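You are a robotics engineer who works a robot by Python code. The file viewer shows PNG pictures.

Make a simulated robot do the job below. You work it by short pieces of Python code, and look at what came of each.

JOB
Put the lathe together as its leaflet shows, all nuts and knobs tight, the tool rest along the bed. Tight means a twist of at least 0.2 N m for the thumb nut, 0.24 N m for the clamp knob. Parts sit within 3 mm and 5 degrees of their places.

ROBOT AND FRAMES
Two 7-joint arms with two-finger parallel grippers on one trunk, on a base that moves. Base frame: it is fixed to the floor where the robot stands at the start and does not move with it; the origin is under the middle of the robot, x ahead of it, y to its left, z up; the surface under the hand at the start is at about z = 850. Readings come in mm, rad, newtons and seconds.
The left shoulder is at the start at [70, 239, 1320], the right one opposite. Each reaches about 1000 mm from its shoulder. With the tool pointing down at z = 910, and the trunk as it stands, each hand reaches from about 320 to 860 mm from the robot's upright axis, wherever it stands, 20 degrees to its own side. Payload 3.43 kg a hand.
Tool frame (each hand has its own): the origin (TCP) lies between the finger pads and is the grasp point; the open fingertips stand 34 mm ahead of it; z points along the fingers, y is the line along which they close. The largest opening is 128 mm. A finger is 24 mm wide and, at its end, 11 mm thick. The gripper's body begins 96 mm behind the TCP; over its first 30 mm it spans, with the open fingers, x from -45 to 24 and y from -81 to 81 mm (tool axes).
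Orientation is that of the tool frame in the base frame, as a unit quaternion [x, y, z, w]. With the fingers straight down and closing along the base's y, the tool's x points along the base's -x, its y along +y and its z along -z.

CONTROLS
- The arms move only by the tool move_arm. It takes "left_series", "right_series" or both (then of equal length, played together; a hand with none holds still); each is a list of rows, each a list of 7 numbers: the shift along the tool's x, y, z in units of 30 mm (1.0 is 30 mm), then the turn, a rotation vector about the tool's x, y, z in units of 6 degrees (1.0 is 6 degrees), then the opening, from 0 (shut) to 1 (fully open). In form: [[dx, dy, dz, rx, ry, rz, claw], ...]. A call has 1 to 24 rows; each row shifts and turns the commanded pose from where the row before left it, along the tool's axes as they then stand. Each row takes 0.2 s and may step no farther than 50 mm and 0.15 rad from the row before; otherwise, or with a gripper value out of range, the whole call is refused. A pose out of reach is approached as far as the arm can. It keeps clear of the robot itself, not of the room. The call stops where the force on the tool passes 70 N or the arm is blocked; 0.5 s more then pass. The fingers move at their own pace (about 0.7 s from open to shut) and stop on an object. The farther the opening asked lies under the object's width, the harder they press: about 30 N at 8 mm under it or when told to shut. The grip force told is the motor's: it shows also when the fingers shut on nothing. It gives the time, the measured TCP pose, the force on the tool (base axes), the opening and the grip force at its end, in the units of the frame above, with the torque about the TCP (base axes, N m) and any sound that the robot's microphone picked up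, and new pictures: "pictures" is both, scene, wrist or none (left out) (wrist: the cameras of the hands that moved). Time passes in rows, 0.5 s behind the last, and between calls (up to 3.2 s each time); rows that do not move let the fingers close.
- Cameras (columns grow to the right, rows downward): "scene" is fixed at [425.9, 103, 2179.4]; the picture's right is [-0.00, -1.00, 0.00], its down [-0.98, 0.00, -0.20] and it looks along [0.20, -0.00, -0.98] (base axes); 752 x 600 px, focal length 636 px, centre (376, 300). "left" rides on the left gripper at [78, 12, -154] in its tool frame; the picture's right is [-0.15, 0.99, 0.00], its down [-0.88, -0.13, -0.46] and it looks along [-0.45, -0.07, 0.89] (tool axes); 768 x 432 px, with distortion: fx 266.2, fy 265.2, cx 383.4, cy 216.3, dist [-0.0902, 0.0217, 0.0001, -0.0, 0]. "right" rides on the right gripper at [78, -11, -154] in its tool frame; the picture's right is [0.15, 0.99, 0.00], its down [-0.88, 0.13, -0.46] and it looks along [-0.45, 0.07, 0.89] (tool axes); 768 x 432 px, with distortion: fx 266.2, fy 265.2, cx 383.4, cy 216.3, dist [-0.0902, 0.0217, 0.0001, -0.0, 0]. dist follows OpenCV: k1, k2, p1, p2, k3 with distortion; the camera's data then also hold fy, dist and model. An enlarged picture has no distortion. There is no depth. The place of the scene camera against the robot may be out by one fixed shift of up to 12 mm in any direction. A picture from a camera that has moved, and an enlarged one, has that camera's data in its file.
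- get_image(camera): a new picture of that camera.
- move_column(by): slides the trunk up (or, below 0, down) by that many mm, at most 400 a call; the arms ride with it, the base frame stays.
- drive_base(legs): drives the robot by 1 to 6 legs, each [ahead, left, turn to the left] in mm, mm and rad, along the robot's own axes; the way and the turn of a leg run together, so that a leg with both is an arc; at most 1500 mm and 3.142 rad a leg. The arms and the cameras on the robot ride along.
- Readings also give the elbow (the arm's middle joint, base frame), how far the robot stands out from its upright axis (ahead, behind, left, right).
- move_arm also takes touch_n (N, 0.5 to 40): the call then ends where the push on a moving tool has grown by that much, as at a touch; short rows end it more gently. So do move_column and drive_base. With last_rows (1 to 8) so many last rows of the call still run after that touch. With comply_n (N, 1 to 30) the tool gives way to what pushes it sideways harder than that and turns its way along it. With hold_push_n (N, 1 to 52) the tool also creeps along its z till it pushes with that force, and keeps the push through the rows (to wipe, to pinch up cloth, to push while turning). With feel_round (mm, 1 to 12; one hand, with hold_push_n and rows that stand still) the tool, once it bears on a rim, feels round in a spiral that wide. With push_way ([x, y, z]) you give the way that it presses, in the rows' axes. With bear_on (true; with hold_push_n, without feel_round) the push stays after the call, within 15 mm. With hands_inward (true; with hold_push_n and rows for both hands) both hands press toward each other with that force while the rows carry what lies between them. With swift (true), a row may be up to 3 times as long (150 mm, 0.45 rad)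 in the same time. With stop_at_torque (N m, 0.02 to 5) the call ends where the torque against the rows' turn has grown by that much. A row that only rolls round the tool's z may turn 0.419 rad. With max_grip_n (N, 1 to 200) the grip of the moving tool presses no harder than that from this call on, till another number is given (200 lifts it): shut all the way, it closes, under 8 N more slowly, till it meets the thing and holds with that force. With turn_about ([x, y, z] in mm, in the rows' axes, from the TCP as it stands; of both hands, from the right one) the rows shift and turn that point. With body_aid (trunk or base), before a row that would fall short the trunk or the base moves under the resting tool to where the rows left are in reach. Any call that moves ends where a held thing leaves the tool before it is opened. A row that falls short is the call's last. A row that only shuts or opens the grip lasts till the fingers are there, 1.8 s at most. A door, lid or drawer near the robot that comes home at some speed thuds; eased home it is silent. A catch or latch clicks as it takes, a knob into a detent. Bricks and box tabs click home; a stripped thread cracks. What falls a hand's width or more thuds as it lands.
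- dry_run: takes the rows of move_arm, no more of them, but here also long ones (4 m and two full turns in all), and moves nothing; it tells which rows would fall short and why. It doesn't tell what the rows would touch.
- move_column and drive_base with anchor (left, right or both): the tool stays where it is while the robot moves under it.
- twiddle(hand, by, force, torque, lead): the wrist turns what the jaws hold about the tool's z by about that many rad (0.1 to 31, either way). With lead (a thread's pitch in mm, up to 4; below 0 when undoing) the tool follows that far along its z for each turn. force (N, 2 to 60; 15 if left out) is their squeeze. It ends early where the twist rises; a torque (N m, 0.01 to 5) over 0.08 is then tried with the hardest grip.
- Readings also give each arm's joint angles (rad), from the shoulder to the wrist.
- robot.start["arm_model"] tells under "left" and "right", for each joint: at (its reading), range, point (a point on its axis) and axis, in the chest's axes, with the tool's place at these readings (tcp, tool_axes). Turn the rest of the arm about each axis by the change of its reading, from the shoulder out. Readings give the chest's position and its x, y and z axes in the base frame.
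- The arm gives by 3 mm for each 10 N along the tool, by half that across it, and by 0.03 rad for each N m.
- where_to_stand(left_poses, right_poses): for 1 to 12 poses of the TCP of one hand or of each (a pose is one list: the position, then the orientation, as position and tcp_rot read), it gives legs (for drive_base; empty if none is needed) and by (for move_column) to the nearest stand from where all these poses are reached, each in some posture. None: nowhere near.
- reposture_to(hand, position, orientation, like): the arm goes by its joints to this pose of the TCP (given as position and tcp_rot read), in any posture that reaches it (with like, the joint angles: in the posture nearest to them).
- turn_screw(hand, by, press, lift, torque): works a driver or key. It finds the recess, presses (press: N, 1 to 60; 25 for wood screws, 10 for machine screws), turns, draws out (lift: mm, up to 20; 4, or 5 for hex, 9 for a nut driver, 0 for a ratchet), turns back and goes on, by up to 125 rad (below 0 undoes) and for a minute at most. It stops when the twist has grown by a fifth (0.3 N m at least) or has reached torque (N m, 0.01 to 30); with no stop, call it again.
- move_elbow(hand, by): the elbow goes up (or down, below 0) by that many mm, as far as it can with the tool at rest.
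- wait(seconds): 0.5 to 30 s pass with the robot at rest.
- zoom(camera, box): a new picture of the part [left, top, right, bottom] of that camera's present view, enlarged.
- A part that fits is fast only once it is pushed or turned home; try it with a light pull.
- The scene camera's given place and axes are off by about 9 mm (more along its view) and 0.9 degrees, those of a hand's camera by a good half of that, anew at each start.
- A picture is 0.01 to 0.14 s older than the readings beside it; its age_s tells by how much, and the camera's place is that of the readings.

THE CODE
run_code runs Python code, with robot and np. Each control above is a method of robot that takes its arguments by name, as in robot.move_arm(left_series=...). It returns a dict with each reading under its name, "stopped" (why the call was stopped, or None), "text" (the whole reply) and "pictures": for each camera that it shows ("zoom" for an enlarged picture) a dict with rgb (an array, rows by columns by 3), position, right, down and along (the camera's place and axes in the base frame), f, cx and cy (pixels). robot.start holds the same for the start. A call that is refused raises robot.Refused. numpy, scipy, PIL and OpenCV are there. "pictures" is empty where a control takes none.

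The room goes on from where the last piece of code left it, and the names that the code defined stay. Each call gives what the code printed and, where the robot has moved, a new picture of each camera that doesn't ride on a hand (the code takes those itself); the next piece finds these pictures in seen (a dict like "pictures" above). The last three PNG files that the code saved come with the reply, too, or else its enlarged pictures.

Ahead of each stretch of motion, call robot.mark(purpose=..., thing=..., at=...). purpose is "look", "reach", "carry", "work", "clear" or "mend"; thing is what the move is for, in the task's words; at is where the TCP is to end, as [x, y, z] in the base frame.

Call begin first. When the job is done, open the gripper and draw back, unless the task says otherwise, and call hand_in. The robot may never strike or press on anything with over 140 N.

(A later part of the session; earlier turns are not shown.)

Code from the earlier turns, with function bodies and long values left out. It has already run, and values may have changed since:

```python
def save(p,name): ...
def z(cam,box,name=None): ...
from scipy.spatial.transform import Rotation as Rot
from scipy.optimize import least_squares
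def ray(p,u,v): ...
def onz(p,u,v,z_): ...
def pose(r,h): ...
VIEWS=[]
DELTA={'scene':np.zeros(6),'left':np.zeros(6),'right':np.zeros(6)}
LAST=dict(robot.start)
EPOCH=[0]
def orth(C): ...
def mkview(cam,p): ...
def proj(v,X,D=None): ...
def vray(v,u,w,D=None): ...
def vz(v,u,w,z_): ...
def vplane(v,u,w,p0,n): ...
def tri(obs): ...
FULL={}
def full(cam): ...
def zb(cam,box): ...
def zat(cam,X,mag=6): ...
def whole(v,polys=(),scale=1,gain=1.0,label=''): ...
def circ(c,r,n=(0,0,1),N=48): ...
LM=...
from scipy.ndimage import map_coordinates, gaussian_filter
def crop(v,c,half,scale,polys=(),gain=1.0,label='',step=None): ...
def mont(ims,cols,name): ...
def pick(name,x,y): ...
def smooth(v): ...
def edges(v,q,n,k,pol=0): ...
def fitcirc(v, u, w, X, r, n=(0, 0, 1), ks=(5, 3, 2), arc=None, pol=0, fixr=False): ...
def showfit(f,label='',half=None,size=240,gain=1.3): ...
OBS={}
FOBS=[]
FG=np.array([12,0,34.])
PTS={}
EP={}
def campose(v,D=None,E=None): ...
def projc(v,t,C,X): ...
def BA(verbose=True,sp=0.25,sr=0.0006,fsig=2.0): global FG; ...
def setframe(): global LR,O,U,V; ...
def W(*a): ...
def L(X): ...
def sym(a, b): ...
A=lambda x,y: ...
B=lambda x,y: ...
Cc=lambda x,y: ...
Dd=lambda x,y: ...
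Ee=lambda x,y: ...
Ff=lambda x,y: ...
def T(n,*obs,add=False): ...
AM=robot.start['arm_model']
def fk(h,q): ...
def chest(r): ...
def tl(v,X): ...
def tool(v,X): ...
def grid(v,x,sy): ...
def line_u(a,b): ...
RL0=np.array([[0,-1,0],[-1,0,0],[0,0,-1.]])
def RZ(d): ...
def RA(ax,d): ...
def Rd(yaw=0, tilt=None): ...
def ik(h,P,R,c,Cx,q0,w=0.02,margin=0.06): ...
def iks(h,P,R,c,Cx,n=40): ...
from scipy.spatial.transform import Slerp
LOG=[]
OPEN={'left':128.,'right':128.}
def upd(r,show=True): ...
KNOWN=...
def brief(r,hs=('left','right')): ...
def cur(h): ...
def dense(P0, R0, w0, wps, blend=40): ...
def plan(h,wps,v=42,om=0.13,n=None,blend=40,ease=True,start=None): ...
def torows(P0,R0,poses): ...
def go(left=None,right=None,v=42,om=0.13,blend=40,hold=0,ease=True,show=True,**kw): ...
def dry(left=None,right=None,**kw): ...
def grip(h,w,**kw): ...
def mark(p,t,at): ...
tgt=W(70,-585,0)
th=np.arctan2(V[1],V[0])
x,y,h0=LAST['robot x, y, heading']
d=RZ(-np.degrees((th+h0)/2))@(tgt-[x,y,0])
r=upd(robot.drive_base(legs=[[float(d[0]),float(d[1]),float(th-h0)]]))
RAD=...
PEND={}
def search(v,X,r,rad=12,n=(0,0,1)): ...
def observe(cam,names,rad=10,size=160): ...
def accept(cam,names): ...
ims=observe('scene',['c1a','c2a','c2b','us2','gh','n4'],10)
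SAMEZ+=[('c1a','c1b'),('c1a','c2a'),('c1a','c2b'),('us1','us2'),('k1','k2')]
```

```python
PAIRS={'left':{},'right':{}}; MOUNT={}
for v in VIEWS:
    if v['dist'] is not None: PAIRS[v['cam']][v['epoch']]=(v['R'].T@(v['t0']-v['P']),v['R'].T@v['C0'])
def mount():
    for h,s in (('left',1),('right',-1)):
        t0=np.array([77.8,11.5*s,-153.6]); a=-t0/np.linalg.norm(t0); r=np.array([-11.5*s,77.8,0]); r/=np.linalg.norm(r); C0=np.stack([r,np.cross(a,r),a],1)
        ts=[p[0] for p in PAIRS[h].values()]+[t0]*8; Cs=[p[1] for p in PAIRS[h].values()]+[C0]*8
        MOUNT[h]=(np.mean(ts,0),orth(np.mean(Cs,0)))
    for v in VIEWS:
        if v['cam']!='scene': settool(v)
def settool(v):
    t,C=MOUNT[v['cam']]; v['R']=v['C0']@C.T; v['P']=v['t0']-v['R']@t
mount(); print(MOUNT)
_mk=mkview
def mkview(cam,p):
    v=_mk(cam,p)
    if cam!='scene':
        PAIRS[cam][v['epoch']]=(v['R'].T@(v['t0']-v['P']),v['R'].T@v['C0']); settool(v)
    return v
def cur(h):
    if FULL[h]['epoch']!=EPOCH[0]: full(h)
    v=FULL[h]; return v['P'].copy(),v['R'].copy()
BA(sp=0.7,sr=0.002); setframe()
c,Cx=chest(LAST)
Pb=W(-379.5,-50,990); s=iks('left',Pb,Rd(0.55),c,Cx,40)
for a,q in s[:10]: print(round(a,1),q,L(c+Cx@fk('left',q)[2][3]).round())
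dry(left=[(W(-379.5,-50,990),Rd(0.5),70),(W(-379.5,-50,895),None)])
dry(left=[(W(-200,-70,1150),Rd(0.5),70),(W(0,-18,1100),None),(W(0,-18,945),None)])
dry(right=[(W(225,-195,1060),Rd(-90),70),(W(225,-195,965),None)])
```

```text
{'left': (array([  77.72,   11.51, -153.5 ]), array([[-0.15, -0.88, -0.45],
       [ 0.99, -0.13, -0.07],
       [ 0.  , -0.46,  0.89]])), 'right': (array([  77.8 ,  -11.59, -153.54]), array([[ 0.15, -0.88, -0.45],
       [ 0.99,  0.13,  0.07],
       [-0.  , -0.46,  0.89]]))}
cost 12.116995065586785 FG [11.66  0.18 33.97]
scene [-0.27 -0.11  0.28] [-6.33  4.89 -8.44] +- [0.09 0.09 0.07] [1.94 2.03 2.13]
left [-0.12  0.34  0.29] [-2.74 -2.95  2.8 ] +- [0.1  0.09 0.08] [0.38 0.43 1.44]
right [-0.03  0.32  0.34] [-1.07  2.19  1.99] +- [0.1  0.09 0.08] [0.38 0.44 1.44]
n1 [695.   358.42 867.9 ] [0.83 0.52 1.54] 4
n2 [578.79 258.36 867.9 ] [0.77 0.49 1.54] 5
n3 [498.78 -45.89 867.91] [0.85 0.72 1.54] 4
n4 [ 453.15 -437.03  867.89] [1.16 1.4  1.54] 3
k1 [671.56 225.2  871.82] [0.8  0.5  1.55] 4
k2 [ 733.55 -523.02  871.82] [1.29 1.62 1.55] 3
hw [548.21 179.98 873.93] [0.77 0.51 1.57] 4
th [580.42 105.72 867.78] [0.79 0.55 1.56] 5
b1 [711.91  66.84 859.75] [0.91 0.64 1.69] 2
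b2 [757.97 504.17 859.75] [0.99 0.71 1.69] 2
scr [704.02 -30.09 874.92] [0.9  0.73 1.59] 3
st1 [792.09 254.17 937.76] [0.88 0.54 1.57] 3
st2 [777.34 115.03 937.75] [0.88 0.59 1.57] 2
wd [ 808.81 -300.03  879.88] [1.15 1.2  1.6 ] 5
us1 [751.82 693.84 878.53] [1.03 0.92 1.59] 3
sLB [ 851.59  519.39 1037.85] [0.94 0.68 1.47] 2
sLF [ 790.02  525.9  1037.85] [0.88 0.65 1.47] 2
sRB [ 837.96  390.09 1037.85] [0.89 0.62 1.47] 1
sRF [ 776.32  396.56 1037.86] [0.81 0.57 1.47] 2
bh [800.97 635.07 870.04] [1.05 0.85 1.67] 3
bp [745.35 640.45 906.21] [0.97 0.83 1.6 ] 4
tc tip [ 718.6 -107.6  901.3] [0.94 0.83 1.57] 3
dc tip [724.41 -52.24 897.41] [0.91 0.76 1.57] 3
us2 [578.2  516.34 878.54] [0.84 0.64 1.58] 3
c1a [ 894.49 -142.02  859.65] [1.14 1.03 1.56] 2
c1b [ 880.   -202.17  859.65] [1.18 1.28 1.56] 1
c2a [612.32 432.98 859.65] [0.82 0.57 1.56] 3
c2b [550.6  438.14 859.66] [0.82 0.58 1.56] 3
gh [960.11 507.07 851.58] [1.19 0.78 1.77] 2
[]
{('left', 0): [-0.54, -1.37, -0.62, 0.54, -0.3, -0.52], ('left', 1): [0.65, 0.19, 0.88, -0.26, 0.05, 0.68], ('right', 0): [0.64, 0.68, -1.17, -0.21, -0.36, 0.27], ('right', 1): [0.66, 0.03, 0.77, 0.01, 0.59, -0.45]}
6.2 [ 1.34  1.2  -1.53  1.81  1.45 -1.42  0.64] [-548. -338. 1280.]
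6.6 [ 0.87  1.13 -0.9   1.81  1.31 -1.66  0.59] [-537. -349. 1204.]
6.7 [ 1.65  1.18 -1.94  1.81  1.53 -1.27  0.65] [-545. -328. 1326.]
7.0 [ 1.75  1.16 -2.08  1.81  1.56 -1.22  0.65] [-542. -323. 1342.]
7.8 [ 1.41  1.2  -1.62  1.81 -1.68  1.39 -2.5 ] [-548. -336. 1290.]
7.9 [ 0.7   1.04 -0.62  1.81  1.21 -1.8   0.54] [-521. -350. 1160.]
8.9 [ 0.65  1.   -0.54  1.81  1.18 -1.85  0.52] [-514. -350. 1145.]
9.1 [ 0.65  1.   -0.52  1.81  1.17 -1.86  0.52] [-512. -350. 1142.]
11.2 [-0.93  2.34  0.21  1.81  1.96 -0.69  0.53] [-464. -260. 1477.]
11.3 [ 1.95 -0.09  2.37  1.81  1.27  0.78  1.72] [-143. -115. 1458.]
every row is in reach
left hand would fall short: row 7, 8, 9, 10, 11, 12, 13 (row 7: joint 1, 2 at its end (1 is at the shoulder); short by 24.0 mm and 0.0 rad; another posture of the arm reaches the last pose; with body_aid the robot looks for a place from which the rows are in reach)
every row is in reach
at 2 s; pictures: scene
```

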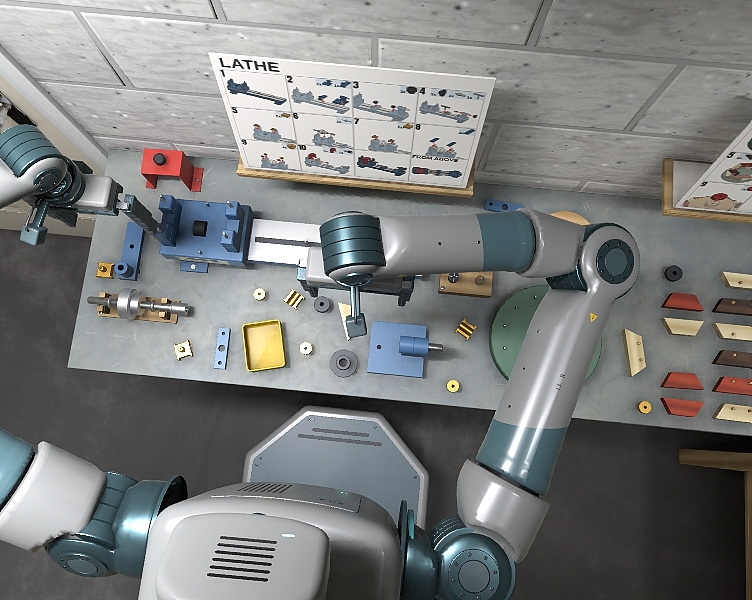

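```python
q0=np.array(LAST['left_joint angles'])
for tgt,like in [((-379.5,-60,1130),[1.34,1.2,-1.53,1.81,1.45,-1.42,0.64]),((-379.5,-60,1130),[0.9,1.13,-0.9,1.81,1.31,-1.66,0.59]),((-379.5,-100,1100),[1.34,1.2,-1.53,1.81,1.45,-1.42,0.64])]:
    q1,ep,er=ik('left',W(tgt),Rd(0.5),c,Cx,like); print(tgt,q1,ep)
    for t in np.linspace(0,1,9):
        p,Rr,pts,_=fk('left',q0+(q1-q0)*t); print('  ',L(c+Cx@p).round(),(LR.T@Cx@Rr[:,2]).round(2),'wrist',L(c+Cx@pts[5]).round(),'elbow',L(c+Cx@pts[3]).round())
```

```text
(-379.5, -60, 1130) [ 1.56  1.23 -1.43  1.87  1.61 -1.69  0.65] 0.0009104602928507248
   [-300.  -69. 1182.] [-0.    0.01 -1.  ] wrist [-299.  -71. 1418.] elbow [-483. -331. 1533.]
   [-397.  -96. 1208.] [-0.04  0.06 -1.  ] wrist [-387. -110. 1443.] elbow [-520. -409. 1529.]
   [-464. -133. 1206.] [-0.02  0.08 -1.  ] wrist [-458. -152. 1442.] elbow [-550. -473. 1496.]
   [-497. -162. 1181.] [ 0.03  0.08 -1.  ] wrist [-505. -181. 1416.] elbow [-573. -511. 1445.]
   [-500. -170. 1146.] [ 0.1   0.07 -0.99] wrist [-525. -188. 1380.] elbow [-586. -520. 1387.]
   [-479. -158. 1115.] [ 0.16  0.05 -0.99] wrist [-517. -170. 1347.] elbow [-590. -500. 1336.]
   [-445. -130. 1099.] [ 0.17  0.02 -0.98] wrist [-486. -135. 1331.] elbow [-586. -457. 1304.]
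   [-408.  -95. 1104.] [ 0.12 -0.   -0.99] wrist [-437.  -95. 1338.] elbow [-573. -402. 1299.]
   [-379.  -60. 1130.] [ 0. -0. -1.] wrist [-379.  -60. 1366.] elbow [-554. -347. 1324.]
(-379.5, -60, 1130) [ 1.1   1.15 -0.82  1.87  1.48 -1.92  0.65] 0.000641876418847549
   [-300.  -69. 1182.] [-0.    0.01 -1.  ] wrist [-299.  -71. 1418.] elbow [-483. -331. 1533.]
   [-386.  -92. 1206.] [-0.04  0.05 -1.  ] wrist [-377. -104. 1441.] elbow [-521. -399. 1521.]
   [-450. -123. 1207.] [-0.04  0.06 -1.  ] wrist [-440. -138. 1443.] elbow [-552. -454. 1486.]
   [-487. -149. 1190.] [-0.01  0.06 -1.  ] wrist [-484. -164. 1425.] elbow [-574. -490. 1436.]
   [-498. -160. 1161.] [ 0.04  0.05 -1.  ] wrist [-507. -173. 1397.] elbow [-587. -501. 1378.]
   [-488. -154. 1133.] [ 0.08  0.03 -1.  ] wrist [-507. -162. 1368.] elbow [-590. -486. 1323.]
   [-461. -132. 1114.] [ 0.1   0.01 -1.  ] wrist [-484. -134. 1349.] elbow [-583. -450. 1278.]
   [-422.  -98. 1112.] [ 0.07 -0.01 -1.  ] wrist [-440.  -97. 1347.] elbow [-567. -396. 1253.]
   [-379.  -60. 1130.] [ 0. -0. -1.] wrist [-379.  -60. 1366.] elbow [-542. -334. 1252.]
(-379.5, -100, 1100) [ 1.5   1.31 -1.45  2.    1.58 -1.63  0.7 ] 0.000623396964528762
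   [-300.  -69. 1182.] [-0.    0.01 -1.  ] wrist [-299.  -71. 1418.] elbow [-483. -331. 1533.]
   [-392.  -99. 1204.] [-0.05  0.05 -1.  ] wrist [-381. -111. 1440.] elbow [-518. -406. 1531.]
   [-456. -138. 1202.] [-0.04  0.06 -1.  ] wrist [-446. -154. 1437.] elbow [-547. -470. 1504.]
   [-488. -170. 1178.] [ 0.01  0.07 -1.  ] wrist [-490. -185. 1413.] elbow [-569. -511. 1457.]
   [-492. -184. 1143.] [ 0.07  0.06 -1.  ] wrist [-508. -197. 1378.] elbow [-583. -526. 1403.]
   [-473. -179. 1110.] [ 0.12  0.04 -0.99] wrist [-502. -188. 1344.] elbow [-590. -514. 1353.]
   [-442. -158. 1089.] [ 0.14  0.02 -0.99] wrist [-474. -162. 1323.] elbow [-589. -480. 1317.]
   [-407. -130. 1086.] [ 0.1  -0.   -0.99] wrist [-431. -130. 1320.] elbow [-581. -432. 1303.]
   [-379. -100. 1100.] [ 0. -0. -1.] wrist [-379. -100. 1336.] elbow [-567. -381. 1316.]
at 2 s; pictures: none, as the robot has not moved
```

```python
v0=VIEWS[1]; print(v0['cam'],v0['epoch']); X,e=tri([(v0,648,178),(FULL['left'],640,113)]); print('wood at left',L(X),e)
def quat(R): return [float(a) for a in Rot.from_matrix(R).as_quat()]
mark('reach','tool rest base',W(-379.5,-50,893))
r=upd(robot.reposture_to(hand='left',position=[float(a) for a in W(-379.5,-55,1120)],orientation=quat(Rd(0.5)),like=[1.45,1.22,-1.35,1.87,1.58,-1.7,0.65]))
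mark('reach','tailstock',W(225,-195,965))
r=go(right=[(W(215,-192,1110),Rd(-80),90),(W(225,-195,1040),Rd(-90),70)])
for c_ in ('left','right'): full(c_); P,R=cur(c_); print(c_,L(P),(LR.T@R).round(4).tolist())
mont([whole(FULL['left']),whole(FULL['right'])],1,'a.png')
```

```text
left 0
wood at left [-1596.74   155.15   -10.42] [2.03, 2.03]
t 9.2 stopped: None {}
  left L [-379.26  -55.86 1120.2 ] z [0.002, -0.004, -1.0] yaw 0.55 F [ 0.13  0.72 -0.1 ] T [0.02 0.03 0.  ] w 128.0 g 0.0 q [ 1.42  1.22 -1.27  1.88  1.57 -1.74  0.67]
  right L [ 128.92 -152.15 1225.2 ] z [0.002, -0.002, -1.0] yaw -0.26 F [-0.8  -0.08 -0.7 ] T [-0.01  0.03 -0.01] w 128.0 g 0.0 q [ 1.62  0.38 -1.18  2.13 -1.3   1.89 -1.33]
t 13.2 stopped: None {"right joints allow a turn about the tool's z of": [2.793, -3.142]}
  right L [ 224.85 -196.69 1038.7 ] z [0.004, -0.004, -1.0] yaw -89.79 F [-0.89 -0.09 -0.8 ] T [ 0.02 -0.01  0.01] w 70.4 g 0.0 q [ 1.5   0.69 -1.64  2.44 -1.7   1.54  0.17]
left [-378.33  -55.31 1119.88] [[0.0087, -1.0, 0.004], [-0.9999, -0.0087, -0.006], [0.0061, -0.004, -1.0]]
right [ 226.67 -195.36 1039.19] [[-1.0, -0.0064, 0.0036], [-0.0064, 1.0, -0.0036], [-0.0035, -0.0036, -1.0]]
at 13 s; pictures: scene, a.png
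```

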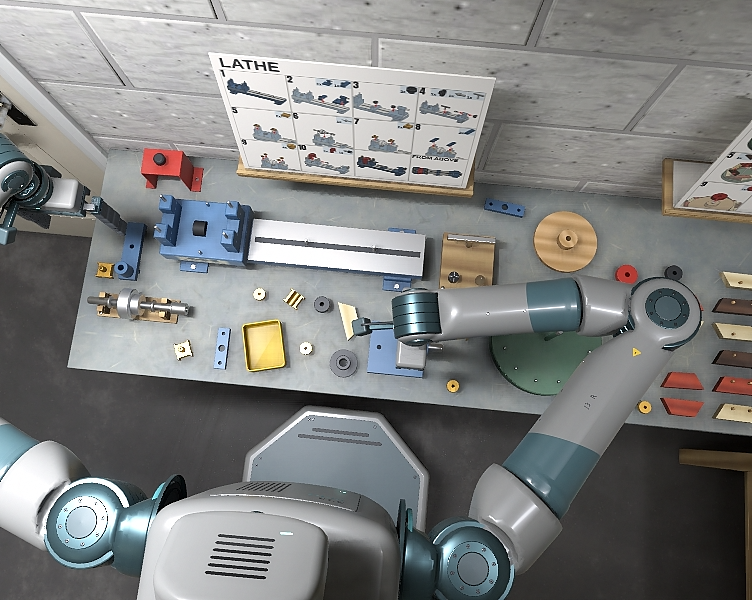

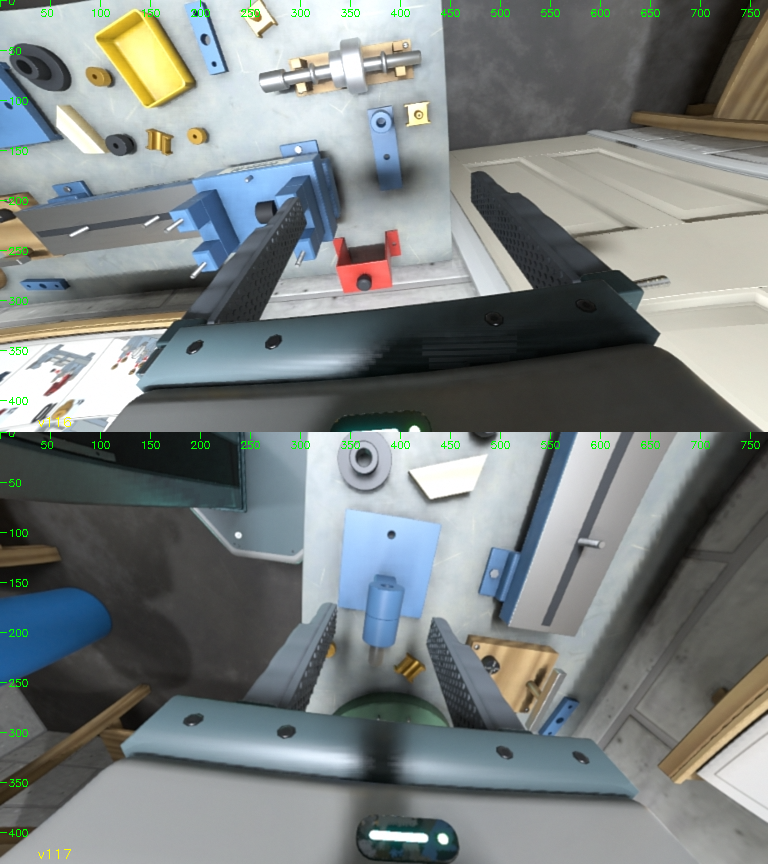

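```python
ims=observe('right',['th','hw','st2','c1a','c1b','k1'],10)
ims+=observe('left',['n1','n2','k1','th','st1','st2','us1','us2','bh','bp','sLB','sRB','sRF','c1a','c2a','c2b','gh'],10)
mont(ims,8,'a.png')
ims=[]
h='right'; P,R=cur(h); w_=LAST[h+'_grip_width']
for sy in (-1,1):
    X=P+R@[0,w_/2*sy,34]; v=zat(h,X)
    fr=np.array([[FG[0],(w_/2+FG[1])*sy,0],[FG[0],(w_/2+FG[1])*sy,34],[-FG[0],(w_/2+FG[1])*sy,34],[-FG[0],(w_/2+FG[1])*sy,0]])@R.T+P
    ims.append(crop(v,proj(v,X),(130,130),2.2,[fr],gain=1.2,label=h))
for n in ('b1','scr'):
    v=zat(h,PTS[n]); ims.append(crop(v,proj(v,PTS[n]),(65,65),4.4,[PTS[n]],label=n))
mont(ims,2,'b.png')
```

```text
right th dev [1.24 0.67] r 4.88 e 0.09
right hw dev [1.04 0.42] r 8.84 e 0.06
right st2 dev [0.72 1.3 ] r 2.97 e 0.06
right c1a dev [0.98 1.74] r 3.60 e 0.13
right c1b dev [1.02 1.77] r 3.59 e 0.13
left n1 dev [ 1.02 -1.33] r 3.32 e 0.05
left n2 dev [ 1.45 -1.49] r 3.35 e 0.04
left k1 dev [ 1.35 -1.34] r 4.31 e 0.08
left th dev [ 1.82 -1.51] r 4.76 e 0.09
left st1 dev [-4.4  -2.58] r 2.74 e 0.48
left st2 dev [-5.69 -2.73] r 2.47 e 0.39
left us1 dev [ 0.84 -1.23] r 1.91 e 0.05
left us2 dev [ 1.01 -1.36] r 1.95 e 0.08
left bh dev [ 0.73 -1.38] r 4.91 e 0.11
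left bp dev [ 0.66 -1.18] r 6.43 e 0.18
left sLB dev [ 0.79 -1.05] r 1.96 e 0.05
left sRB dev [ 1.02 -0.98] r 2.01 e 0.04
left sRF dev [ 1.12 -1.01] r 1.96 e 0.05
left c1a dev [ 1.5  -1.19] r 3.61 e 0.09
left c2a dev [ 1.14 -1.41] r 3.74 e 0.05
left c2b dev [ 1.23 -1.51] r 3.71 e 0.06
left gh dev [ 1.36 -1.77] r 3.38 e 0.25
at 13 s; pictures: a.png, b.png
```

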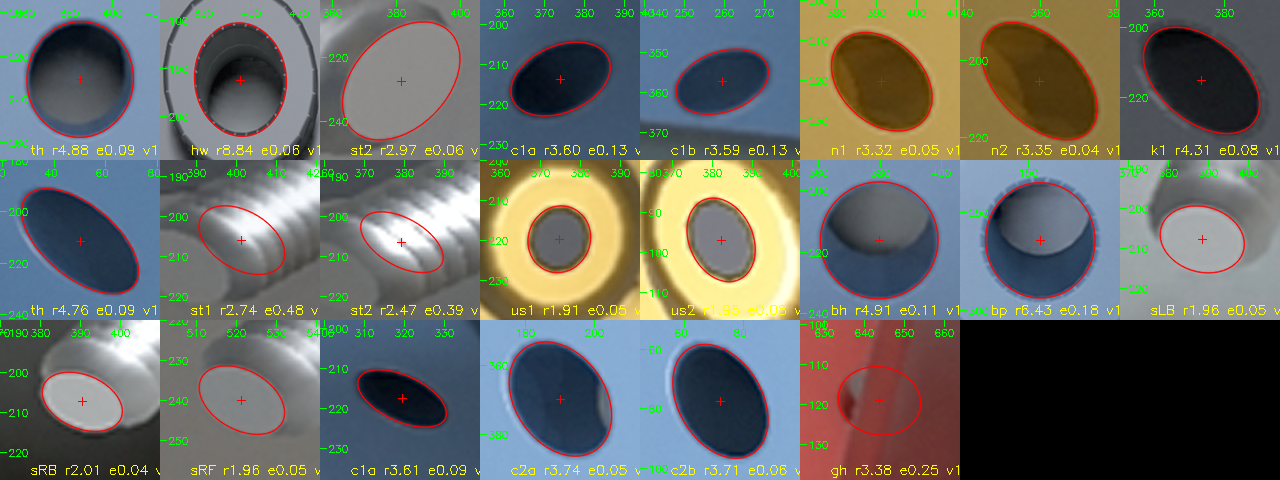

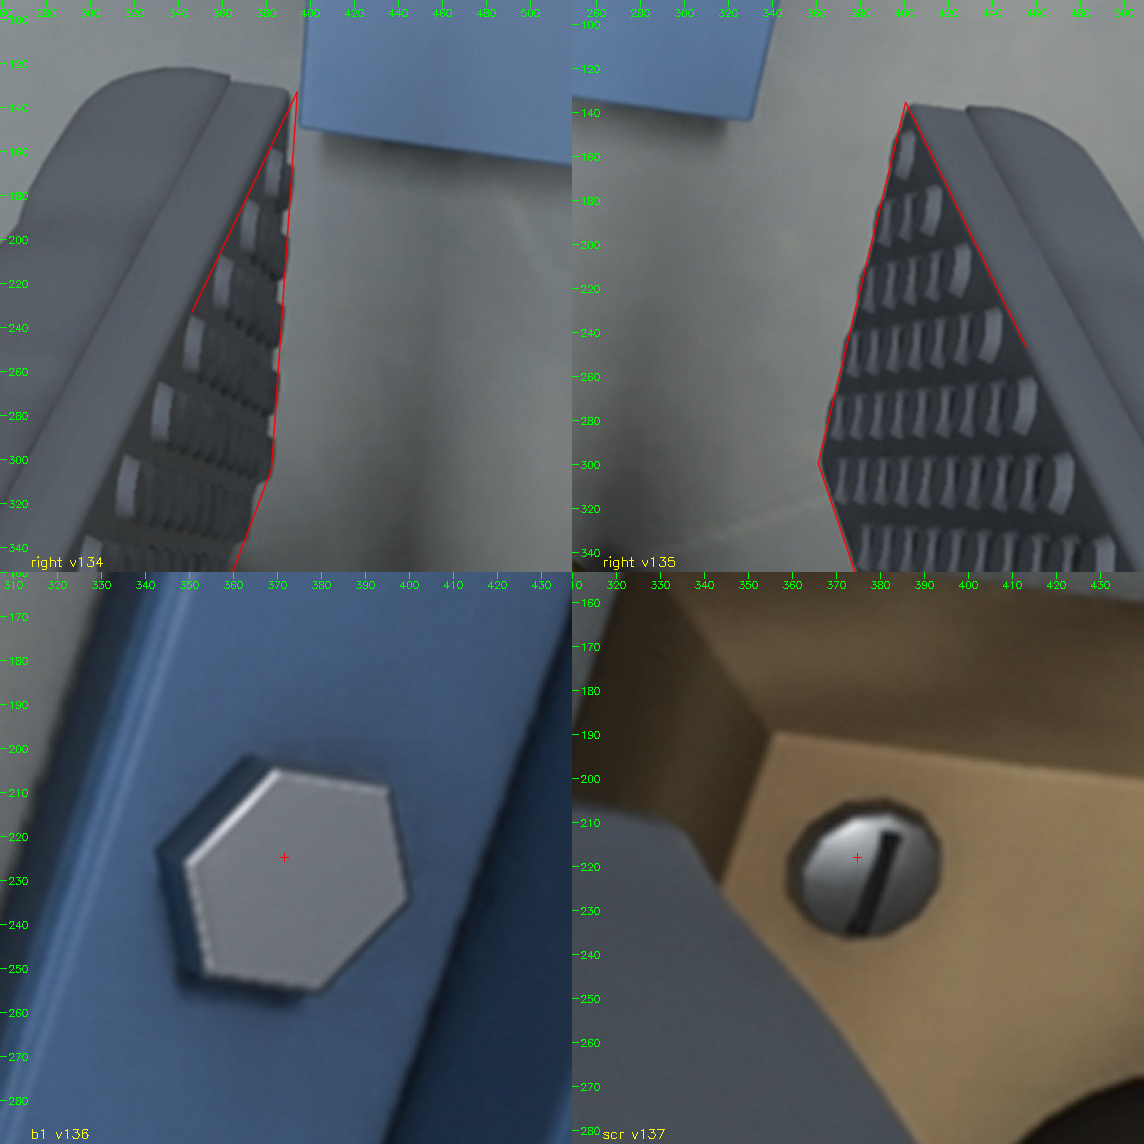

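```python
accept('right',['th','hw','st2','c1a','c1b']); accept('left',['n1','n2','k1','th','us1','us2','bh','bp','sLB','sRB','sRF','c1a','c2a','c2b'])
OBS['b1'].append(pick('b.png',297,880))
for (x,y,sx,sy) in [(290,90,1,-1),(272,477,-1,-1),(909,104,1,1),(820,465,-1,1)]: FOBS.append(pick('b.png',x,y)+(sx,sy))
def settool(v):
    if 'traw' not in v: v['traw'],v['Craw']=v['t0'].copy(),v['C0'].copy()
    t,C=MOUNT[v['cam']]; tp,Cp=PAIRS[v['cam']][v['epoch']]
    Rc=v['Craw']@C.T; Pc=v['traw']-Rc@t; Rr=v['Craw']@Cp.T; Pr=v['traw']-Rr@tp
    v['R']=orth(Rc+Rr); v['P']=(Pc+Pr)/2; v['t0']=v['P']+v['R']@t; v['C0']=v['R']@C
mount()
def vtool(v):
    e=EP.get((v['cam'],v['epoch']))
    if e is None: return v['P'].copy(),v['R'].copy()
    t=v['t0']+v['C0']@DELTA[v['cam']][3:]; E=Rot.from_rotvec(e[:3]).as_matrix()
    return t+e[3:]+E@(v['P']-t),E@v['R']
def cur(h):
    if FULL[h]['epoch']!=EPOCH[0]: full(h)
    return vtool(FULL[h])
def tl(v,X): P,R=vtool(v); return np.asarray(X,float)@R.T+P
def tool(v,X): P,R=vtool(v); return (np.asarray(X,float)-P)@R
def localize(h,names,keep=True):
    fs=[(n,PEND[h,n]) for n in names]; key=(h,EPOCH[0])
    def res(e):
        return np.concatenate([(projc(f['v'],*campose(f['v'],None,{key:e}),PTS[n])-f['uv'])/0.8 for n,f in fs]+[e/[.0015,.0015,.0015,.6,.6,.6]])
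    s=least_squares(res,np.zeros(6),loss='soft_l1',f_scale=2); EP[key]=s.x
    print('localized',h,np.r_[s.x[:3]*1000,s.x[3:]],'res',np.abs(s.fun[:-6]).max().round(2))
    if keep: accept(h,names)
def show(h):
    P,R=cur(h); M=LR.T@R; print(h,'at',L(P),'z',M[:,2].round(4).tolist(),'yaw %.2f'%np.degrees(np.arctan2(M[0,0],-M[1,0])))
BA(sp=0.6,sr=0.0015); setframe()
show('left'); show('right')
for n in ('th','st1','st2','bh','bp','k1','k2','sLB','sLF','sRB','sRF'): print(n,L(PTS[n]))
```

```text
cost 15.008847070133235 FG [11.73  0.38 33.97]
scene [-0.22 -0.11  0.23] [-6.42  6.15 -9.17] +- [0.08 0.07 0.05] [1.57 1.7  1.37]
left [-0.15  0.37  0.25] [-2.77 -3.05  2.16] +- [0.07 0.06 0.06] [0.27 0.34 0.89]
right [-0.04  0.34  0.34] [-1.3   1.78  1.61] +- [0.07 0.07 0.06] [0.26 0.33 0.94]
n1 [694.54 358.57 868.44] [0.49 0.35 1.01] 5
n2 [578.42 258.41 868.44] [0.45 0.34 1.01] 6
n3 [498.67 -45.94 868.45] [0.53 0.5  1.01] 4
n4 [ 453.38 -437.13  868.43] [0.79 0.98 1.01] 3
k1 [671.22 225.34 872.4 ] [0.47 0.35 1.02] 5
k2 [ 733.89 -522.94  872.4 ] [0.88 1.16 1.03] 3
hw [547.91 180.02 874.46] [0.45 0.35 1.04] 5
th [580.19 105.73 868.25] [0.47 0.38 1.04] 7
b1 [711.75  66.99 860.22] [0.56 0.44 1.17] 3
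b2 [757.44 504.43 860.22] [0.65 0.49 1.17] 2
scr [703.92 -29.96 875.42] [0.57 0.52 1.09] 3
st1 [791.66 254.43 938.41] [0.55 0.38 1.05] 3
st2 [777.08 115.29 938.41] [0.56 0.41 1.05] 3
wd [ 809.   -299.9   880.36] [0.76 0.85 1.08] 5
us1 [751.07 694.09 879.06] [0.66 0.56 1.05] 4
sLB [ 850.78  519.66 1038.74] [0.59 0.44 0.96] 3
sLF [ 789.21  526.1  1038.74] [0.55 0.43 0.97] 2
sRB [ 837.25  390.34 1038.75] [0.53 0.43 0.96] 2
sRF [ 775.6   396.79 1038.75] [0.49 0.4  0.96] 3
bh [800.3  635.42 870.48] [0.67 0.51 1.13] 4
bp [744.67 640.75 906.64] [0.62 0.5  1.07] 5
tc tip [ 718.57 -107.47  901.81] [0.61 0.59 1.07] 3
dc tip [724.33 -52.1  897.91] [0.58 0.54 1.07] 3
us2 [577.59 516.36 879.07] [0.51 0.41 1.05] 4
c1a [ 894.55 -141.78  860.24] [0.72 0.75 1.02] 4
c1b [ 880.08 -201.9   860.24] [0.77 0.89 1.03] 2
c2a [611.79 433.03 860.24] [0.49 0.37 1.02] 4
c2b [550.07 438.12 860.25] [0.49 0.39 1.02] 4
gh [959.56 507.46 852.42] [0.82 0.52 1.31] 2
[(('fing', 'right', 3), [-0.6, -1.4])]
{('left', 0): [-0.34, -0.81, -0.42, 0.23, -0.2, -0.48], ('left', 1): [-0.06, 0.9, 0.35, -0.39, -0.16, 0.57], ('left', 3): [0.17, -0.87, 0.72, 0.46, 0.08, 0.04], ('right', 0): [0.52, 0.03, -0.54, -0.09, -0.06, 0.27], ('right', 1): [0.13, 0.47, 0.71, -0.02, 0.27, -0.16], ('right', 3): [-0.11, 0.09, 0.05, -0.13, 0.03, -0.24]}
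left at [-378.9   -54.2  1120.05] z [0.0028, -0.004, -1.0] yaw 0.44
right at [ 225.63 -196.06 1038.59] z [0.0041, -0.0039, -1.0] yaw -89.78
th [ 169.93 -194.82  868.25]
st1 [  0.     0.   938.41]
st2 [139.9    0.   938.41]
bh [-379.82  -31.12  870.48]
bp [-379.33  -87.    906.64]
k1 [  41.48 -116.76  872.4 ]
k2 [779.15  23.56 872.4 ]
sLB [-269.95   31.16 1038.74]
sLF [-269.93  -30.75 1038.74]
sRB [-139.93   31.18 1038.75]
sRF [-139.91  -30.81 1038.75]
at 13 s; pictures: none, as the robot has not moved
```

```python
r=go(right=[(W(225,-194.9,958),Rd(-90),48)],v=30)
show('right')
```

```text
t 14.6 stopped: stopped in row 4 (right hand): the force on the tool passed its limit at 78 N (the readings are from after the stop); the commanded pose is now the measured one {"right joints allow a turn about the tool's z of": [2.967, -3.142], 'stops so far': '1, the hardest at 78 N', 'stopped in row 4 (right hand)': 'the force on the tool passed its limit at 78 N (the readings are from after the stop); the commanded pose is now the measured one'}
  right L [ 226.16 -190.93  989.2 ] z [0.017, -0.058, -0.998] yaw -89.67 F [-0.63 -0.67  0.1 ] T [-0.01  0.03 -0.02] w 49.8 g 0.0 q [ 1.41  0.68 -1.7   2.36 -1.77  1.51  0.12]
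right at [ 226.76 -191.45  989.89] z [0.017, -0.059, -0.9981] yaw -89.65
at 15 s; hardest force stop 78 N; pictures: scene
```

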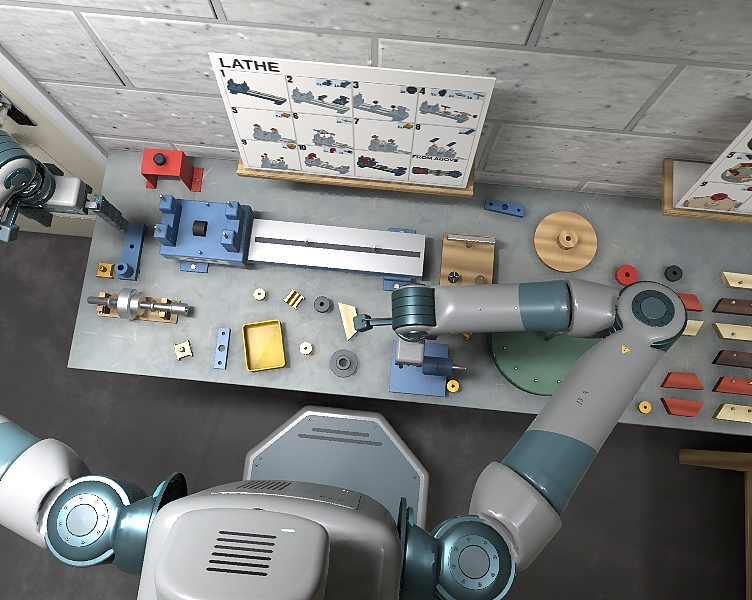

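```python
print(r['text'])
full('left'); full('scene')
vs=zb('scene',[350,290,500,410]); vr=zb('right',[230,60,540,235])
mont([whole(vs,scale=1.4,gain=1.2)],1,'a.png'); mont([whole(FULL['right']),whole(vr)],1,'b.png')
print(plan('right',[(W(225,-194.9,958),Rd(-90),48)],v=30,start=(W(225.63,-196.06,1038.59),Rd(-89.78)))[0])
```

```text
clock: 14.6
left_position: [780.4, 635.7, 1118.8]
left_tcp_rot: [0.049, 0.999, -0.001, -0.005]
left_force: [0.0, -1.2, -0.3]
left_wrist_torque: [0.0, -0.01, -0.01]
left_grip_width: 128.0
left_grasp_force: 0.1
left_joint angles: [1.435, 1.216, -1.293, 1.873, 1.573, -1.728, 0.661]
left_elbow: [509.1, 840.5, 1306.0]
right_position: [578.2, 49.4, 989.2]
right_tcp_rot: [0.741, 0.671, -0.026, -0.016]
right_force: [-0.6, 0.7, 0.1]
right_wrist_torque: [0.03, 0.01, -0.02]
right_grip_width: 49.8
right_grasp_force: 0.0
right_joint angles: [1.405, 0.679, -1.698, 2.361, -1.772, 1.511, 0.117]
right_elbow: [562.6, -286.2, 1256.5]
right joints allow a turn about the tool's z of: [2.967, -3.142]
trunk travel left (down, up): [-804.0, 136.0]
robot x, y, heading: [194.9, 242.7, -0.105]
stands out: [595.0, 299.0, 708.0, 555.0]
chest position: [203.4, 242.1, 1321.2]
chest axes: [[0.994, -0.1088, -0.0057], [0.1088, 0.9941, -0.0004], [0.0057, -0.0002, 1.0]]
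stops so far: 1, the hardest at 78 N
stopped in row 4 (right hand): the force on the tool passed its limit at 78 N (the readings are from after the stop); the commanded pose is now the measured one
[[0.0037234600387036237, 0.006919109935652752, 0.47970238095238066, 0.0, 0.0, 0.006547619047617168, 0.375], [0.007456406710032485, 0.013833110525849145, 0.9594047619047618, 0.0, 0.0, 0.01309523809523862, 0.375], [0.007475369454236987, 0.013822872326992287, 0.9594047619047577, 0.0, 0.0, 0.013095238095240455, 0.375], [0.002248295442199804, 0.004143782440080528, 0.2878214285714308, 0.0, 0.0, 0.003928571428569006, 0.375]]
at 15 s; pictures: a.png, b.png
```

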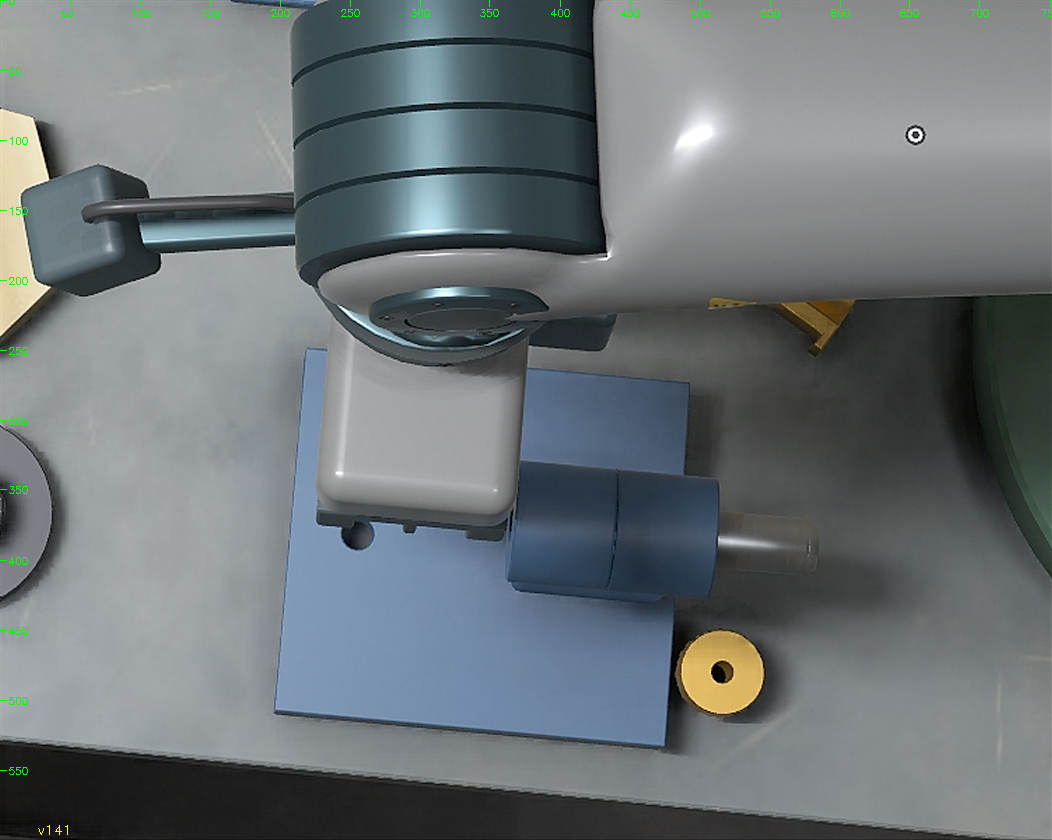

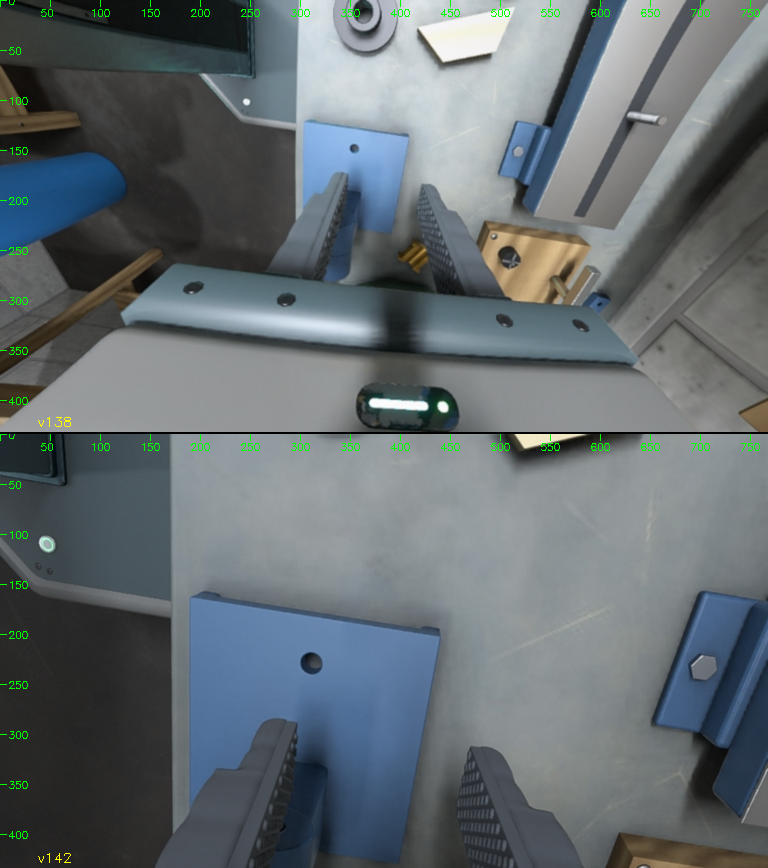

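```python
ims=observe('right',['hw','st2'],12); ims+=observe('scene',['n3','n2','k1','hw','n1'],10)
localize('right',['hw','st2'])
vv=zb('right',[290,110,418,182]); u_,w_=proj(vv,vz(*B(311,663),868.25))
f=fitcirc(vv,u_,w_,[0,0,868.25],4.8); ims.append(showfit(f,'th',size=160)); print('hole',L(f['c']),f['r'])
mont(ims,8,'c.png')
for q in [(306,349),(689,383),(666,745),(275,710)]: print(L(vz(*A(*q),868.25)))
for q in [(719,480),(712,597),(508,580),(818,540)]: print('barrel',L(vz(*A(*q),947.5)))
show('right')
```

```text
right hw dev [0.3  0.23] r 8.88 e 0.11
right st2 dev [ 0.24 -1.63] r 2.99 e 0.36
scene n3 dev [0.   0.03] r 3.31 e 0.04
scene n2 dev [-0.05  0.02] r 3.33 e 0.08
scene k1 dev [-0.   -0.07] r 4.78 e 0.13
scene hw dev [-0.01 -0.02] r 8.83 e 0.11
scene n1 dev [-0.01  0.02] r 3.33 e 0.06
localized right [-0.02 -0.54  0.64 -0.08  0.04  1.55] res 0.34
hole [ 220.18 -229.93  868.25] 4.942638576979493
[ 198.64 -176.93  868.25]
[ 313.05 -175.9   868.25]
[ 314.5  -282.94  868.25]
[ 199.52 -284.07  868.25]
barrel [ 315.64 -213.03  947.5 ]
barrel [ 316.15 -245.61  947.5 ]
barrel [ 259.49 -246.48  947.5 ]
barrel [ 344.26 -226.98  947.5 ]
right at [ 226.72 -191.4   991.44] z [0.017, -0.0584, -0.9981] yaw -89.62
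at 15 s; pictures: c.png
```

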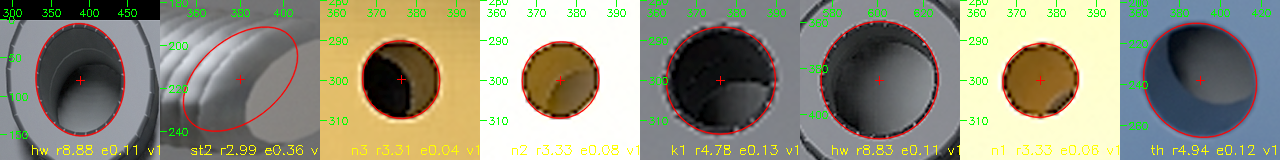

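```python
OBS['st2']=[o for o in OBS['st2'] if not(o[0]['cam']=='right' and o[0]['epoch']==EPOCH[0])]
EP.pop(('right',EPOCH[0])); show('right')
c,Cx=chest(LAST); print(L(c+Cx@np.array(AM['right']['point'][1])))
wp=[(W(232,-194,1012),Rd(-89.6),70),(W(274.5,-229.7,1015),Rd(-89.45),70)]
dry(right=wp); dry(right=wp+[(W(274.5,-229.7,958),None)]); dry(right=wp+[(W(274.5,-229.7,958),None),(W(270,-225,1000),None),(W(230,-120,1050),None),(W(195,0,1055),None)])
```

```text
right at [ 226.76 -191.45  989.89] z [0.017, -0.059, -0.9981] yaw -89.65
[ 314.87 -519.89 1321.23]
right hand would fall short: row 3, 4 (row 3: joint 4 at its end (1 is at the shoulder); short by 19.0 mm and 0.0 rad; the last pose is in reach with the trunk moved by 100.0 mm; with body_aid the robot looks for a place from which the rows are in reach)
right hand would fall short: row 3 (row 3: joint 4 at its end (1 is at the shoulder); short by 29.0 mm and 0.0 rad; another posture of the arm reaches the last pose; with body_aid the robot looks for a place from which the rows are in reach)
right hand would fall short: row 2 (row 2: joint 4 at its end (1 is at the shoulder); short by 11.0 mm and 0.0 rad; another posture of the arm reaches the last pose; with body_aid the robot looks for a place from which the rows are in reach)
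at 15 s; pictures: scene
```

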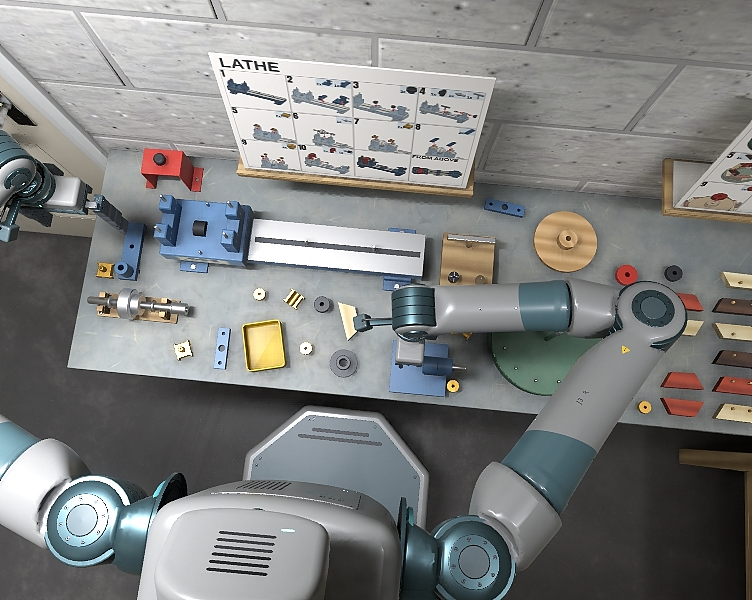

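```python
RT=LR@RZ(0.56)@RA((1,0,0),-9)@RZ(-90)@RL0
bc=W(274.5,-229.7,947.5); Pg=bc-18*RT[:,2]; Ph=Pg-48*RT[:,2]
wp=[(W(232,-192,1014),None,64),(Ph,RT,64)]
dry(right=wp); rr=dry(right=wp+[(Pg,None),(W(272,-222,1000),None),(W(230,-120,1055),None),(W(195,3,1060),None)])
if 'every row' in rr['text']:
    mark('mend','tailstock',Pg)
    r=go(right=wp,v=25,blend=15)
    ims=observe('right',['hw'],12); show('right')
    vv=zat('right',W(219,-230.3,868.25)); f=fitcirc(vv,*search(vv,W(219,-230.3,868.25),4.8,20),[0,0,868.25],4.8); ims.append(showfit(f,'th',size=160)); print('hole',L(f['c']),f['r'])
    mont(ims,8,'b.png')
    vr=zb('right',[230,80,540,255]); bar=[circ(bc+U*d,17,U) for d in (-15,41.5)]
    mont([whole(FULL['right']),whole(vr,bar)],1,'a.png')
```

```text
every row is in reach
every row is in reach
t 16.1 stopped: None {"right joints allow a turn about the tool's z of": [2.967, -2.967], 'stops so far': '1, the hardest at 78 N'}
  right L [ 273.88 -223.24 1016.1 ] z [-0.01, -0.125, -0.992] yaw -89.74 F [0.2  0.02 0.1 ] T [-0.    0.02 -0.02] w 64.2 g 0.0 q [ 1.43  0.84 -1.67  2.45 -1.67  1.5   0.03]
right at [ 274.04 -223.55 1016.33] z [-0.0101, -0.1247, -0.9921] yaw -89.70
hole [ 219.63 -229.63  868.25] 4.893197200497578
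at 16 s; pictures: scene, b.png, a.png
```

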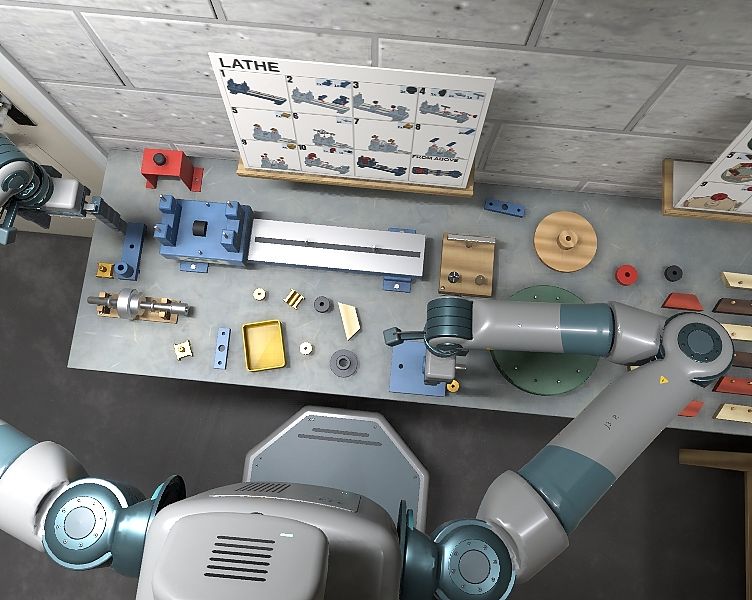

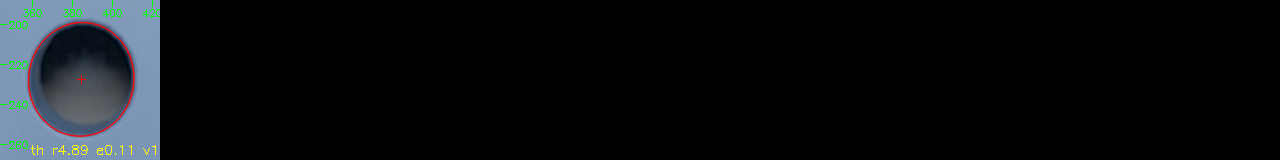

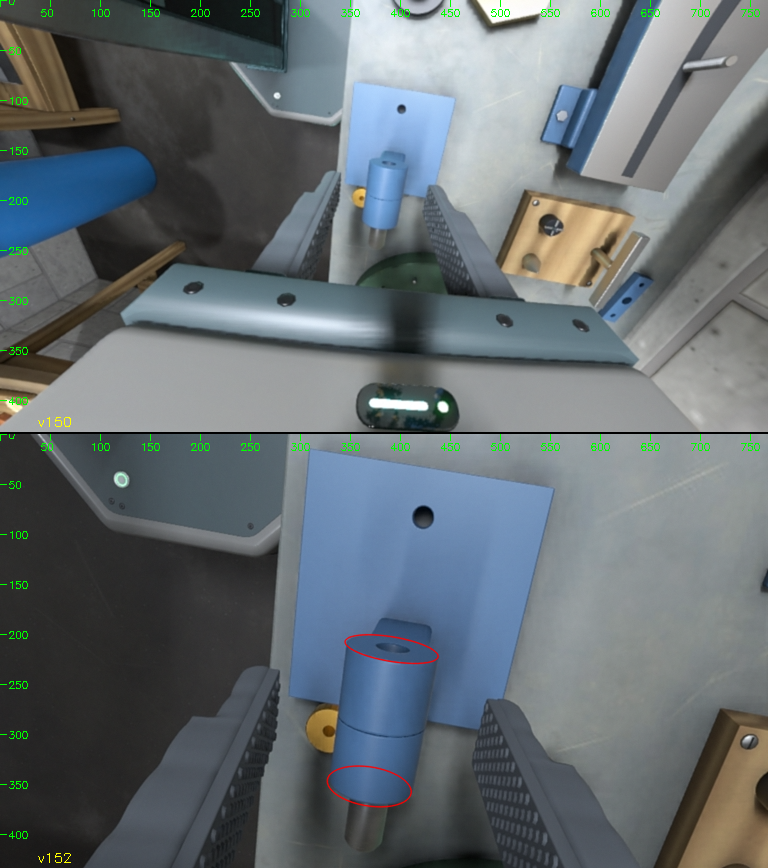

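```python
mark('reach','tailstock',Pg)
r=go(right=[(Pg-22*RT[:,2]+W(0.4,0.4,0)-O,RT,58),(Pg+W(0.4,0.4,0)-O,RT,50)],v=20,touch_n=8)
show('right')
vr=zb('right',[230,80,540,255]); mont([whole(vr,bar)],1,'a.png')
```

```text
t 18.7 stopped: None {"right joints allow a turn about the tool's z of": [2.967, -2.967], 'stops so far': '1, the hardest at 78 N'}
  right L [ 276.53 -227.38  964.7 ] z [0.006, -0.158, -0.987] yaw -89.53 F [ 0.32 -0.17  0.  ] T [-0.    0.01  0.  ] w 50.5 g 0.0 q [ 1.33  0.83 -1.73  2.39 -1.77  1.47 -0.01]
right at [ 276.62 -227.75  964.25] z [0.0067, -0.1576, -0.9875] yaw -89.48
at 19 s; pictures: scene, a.png
```

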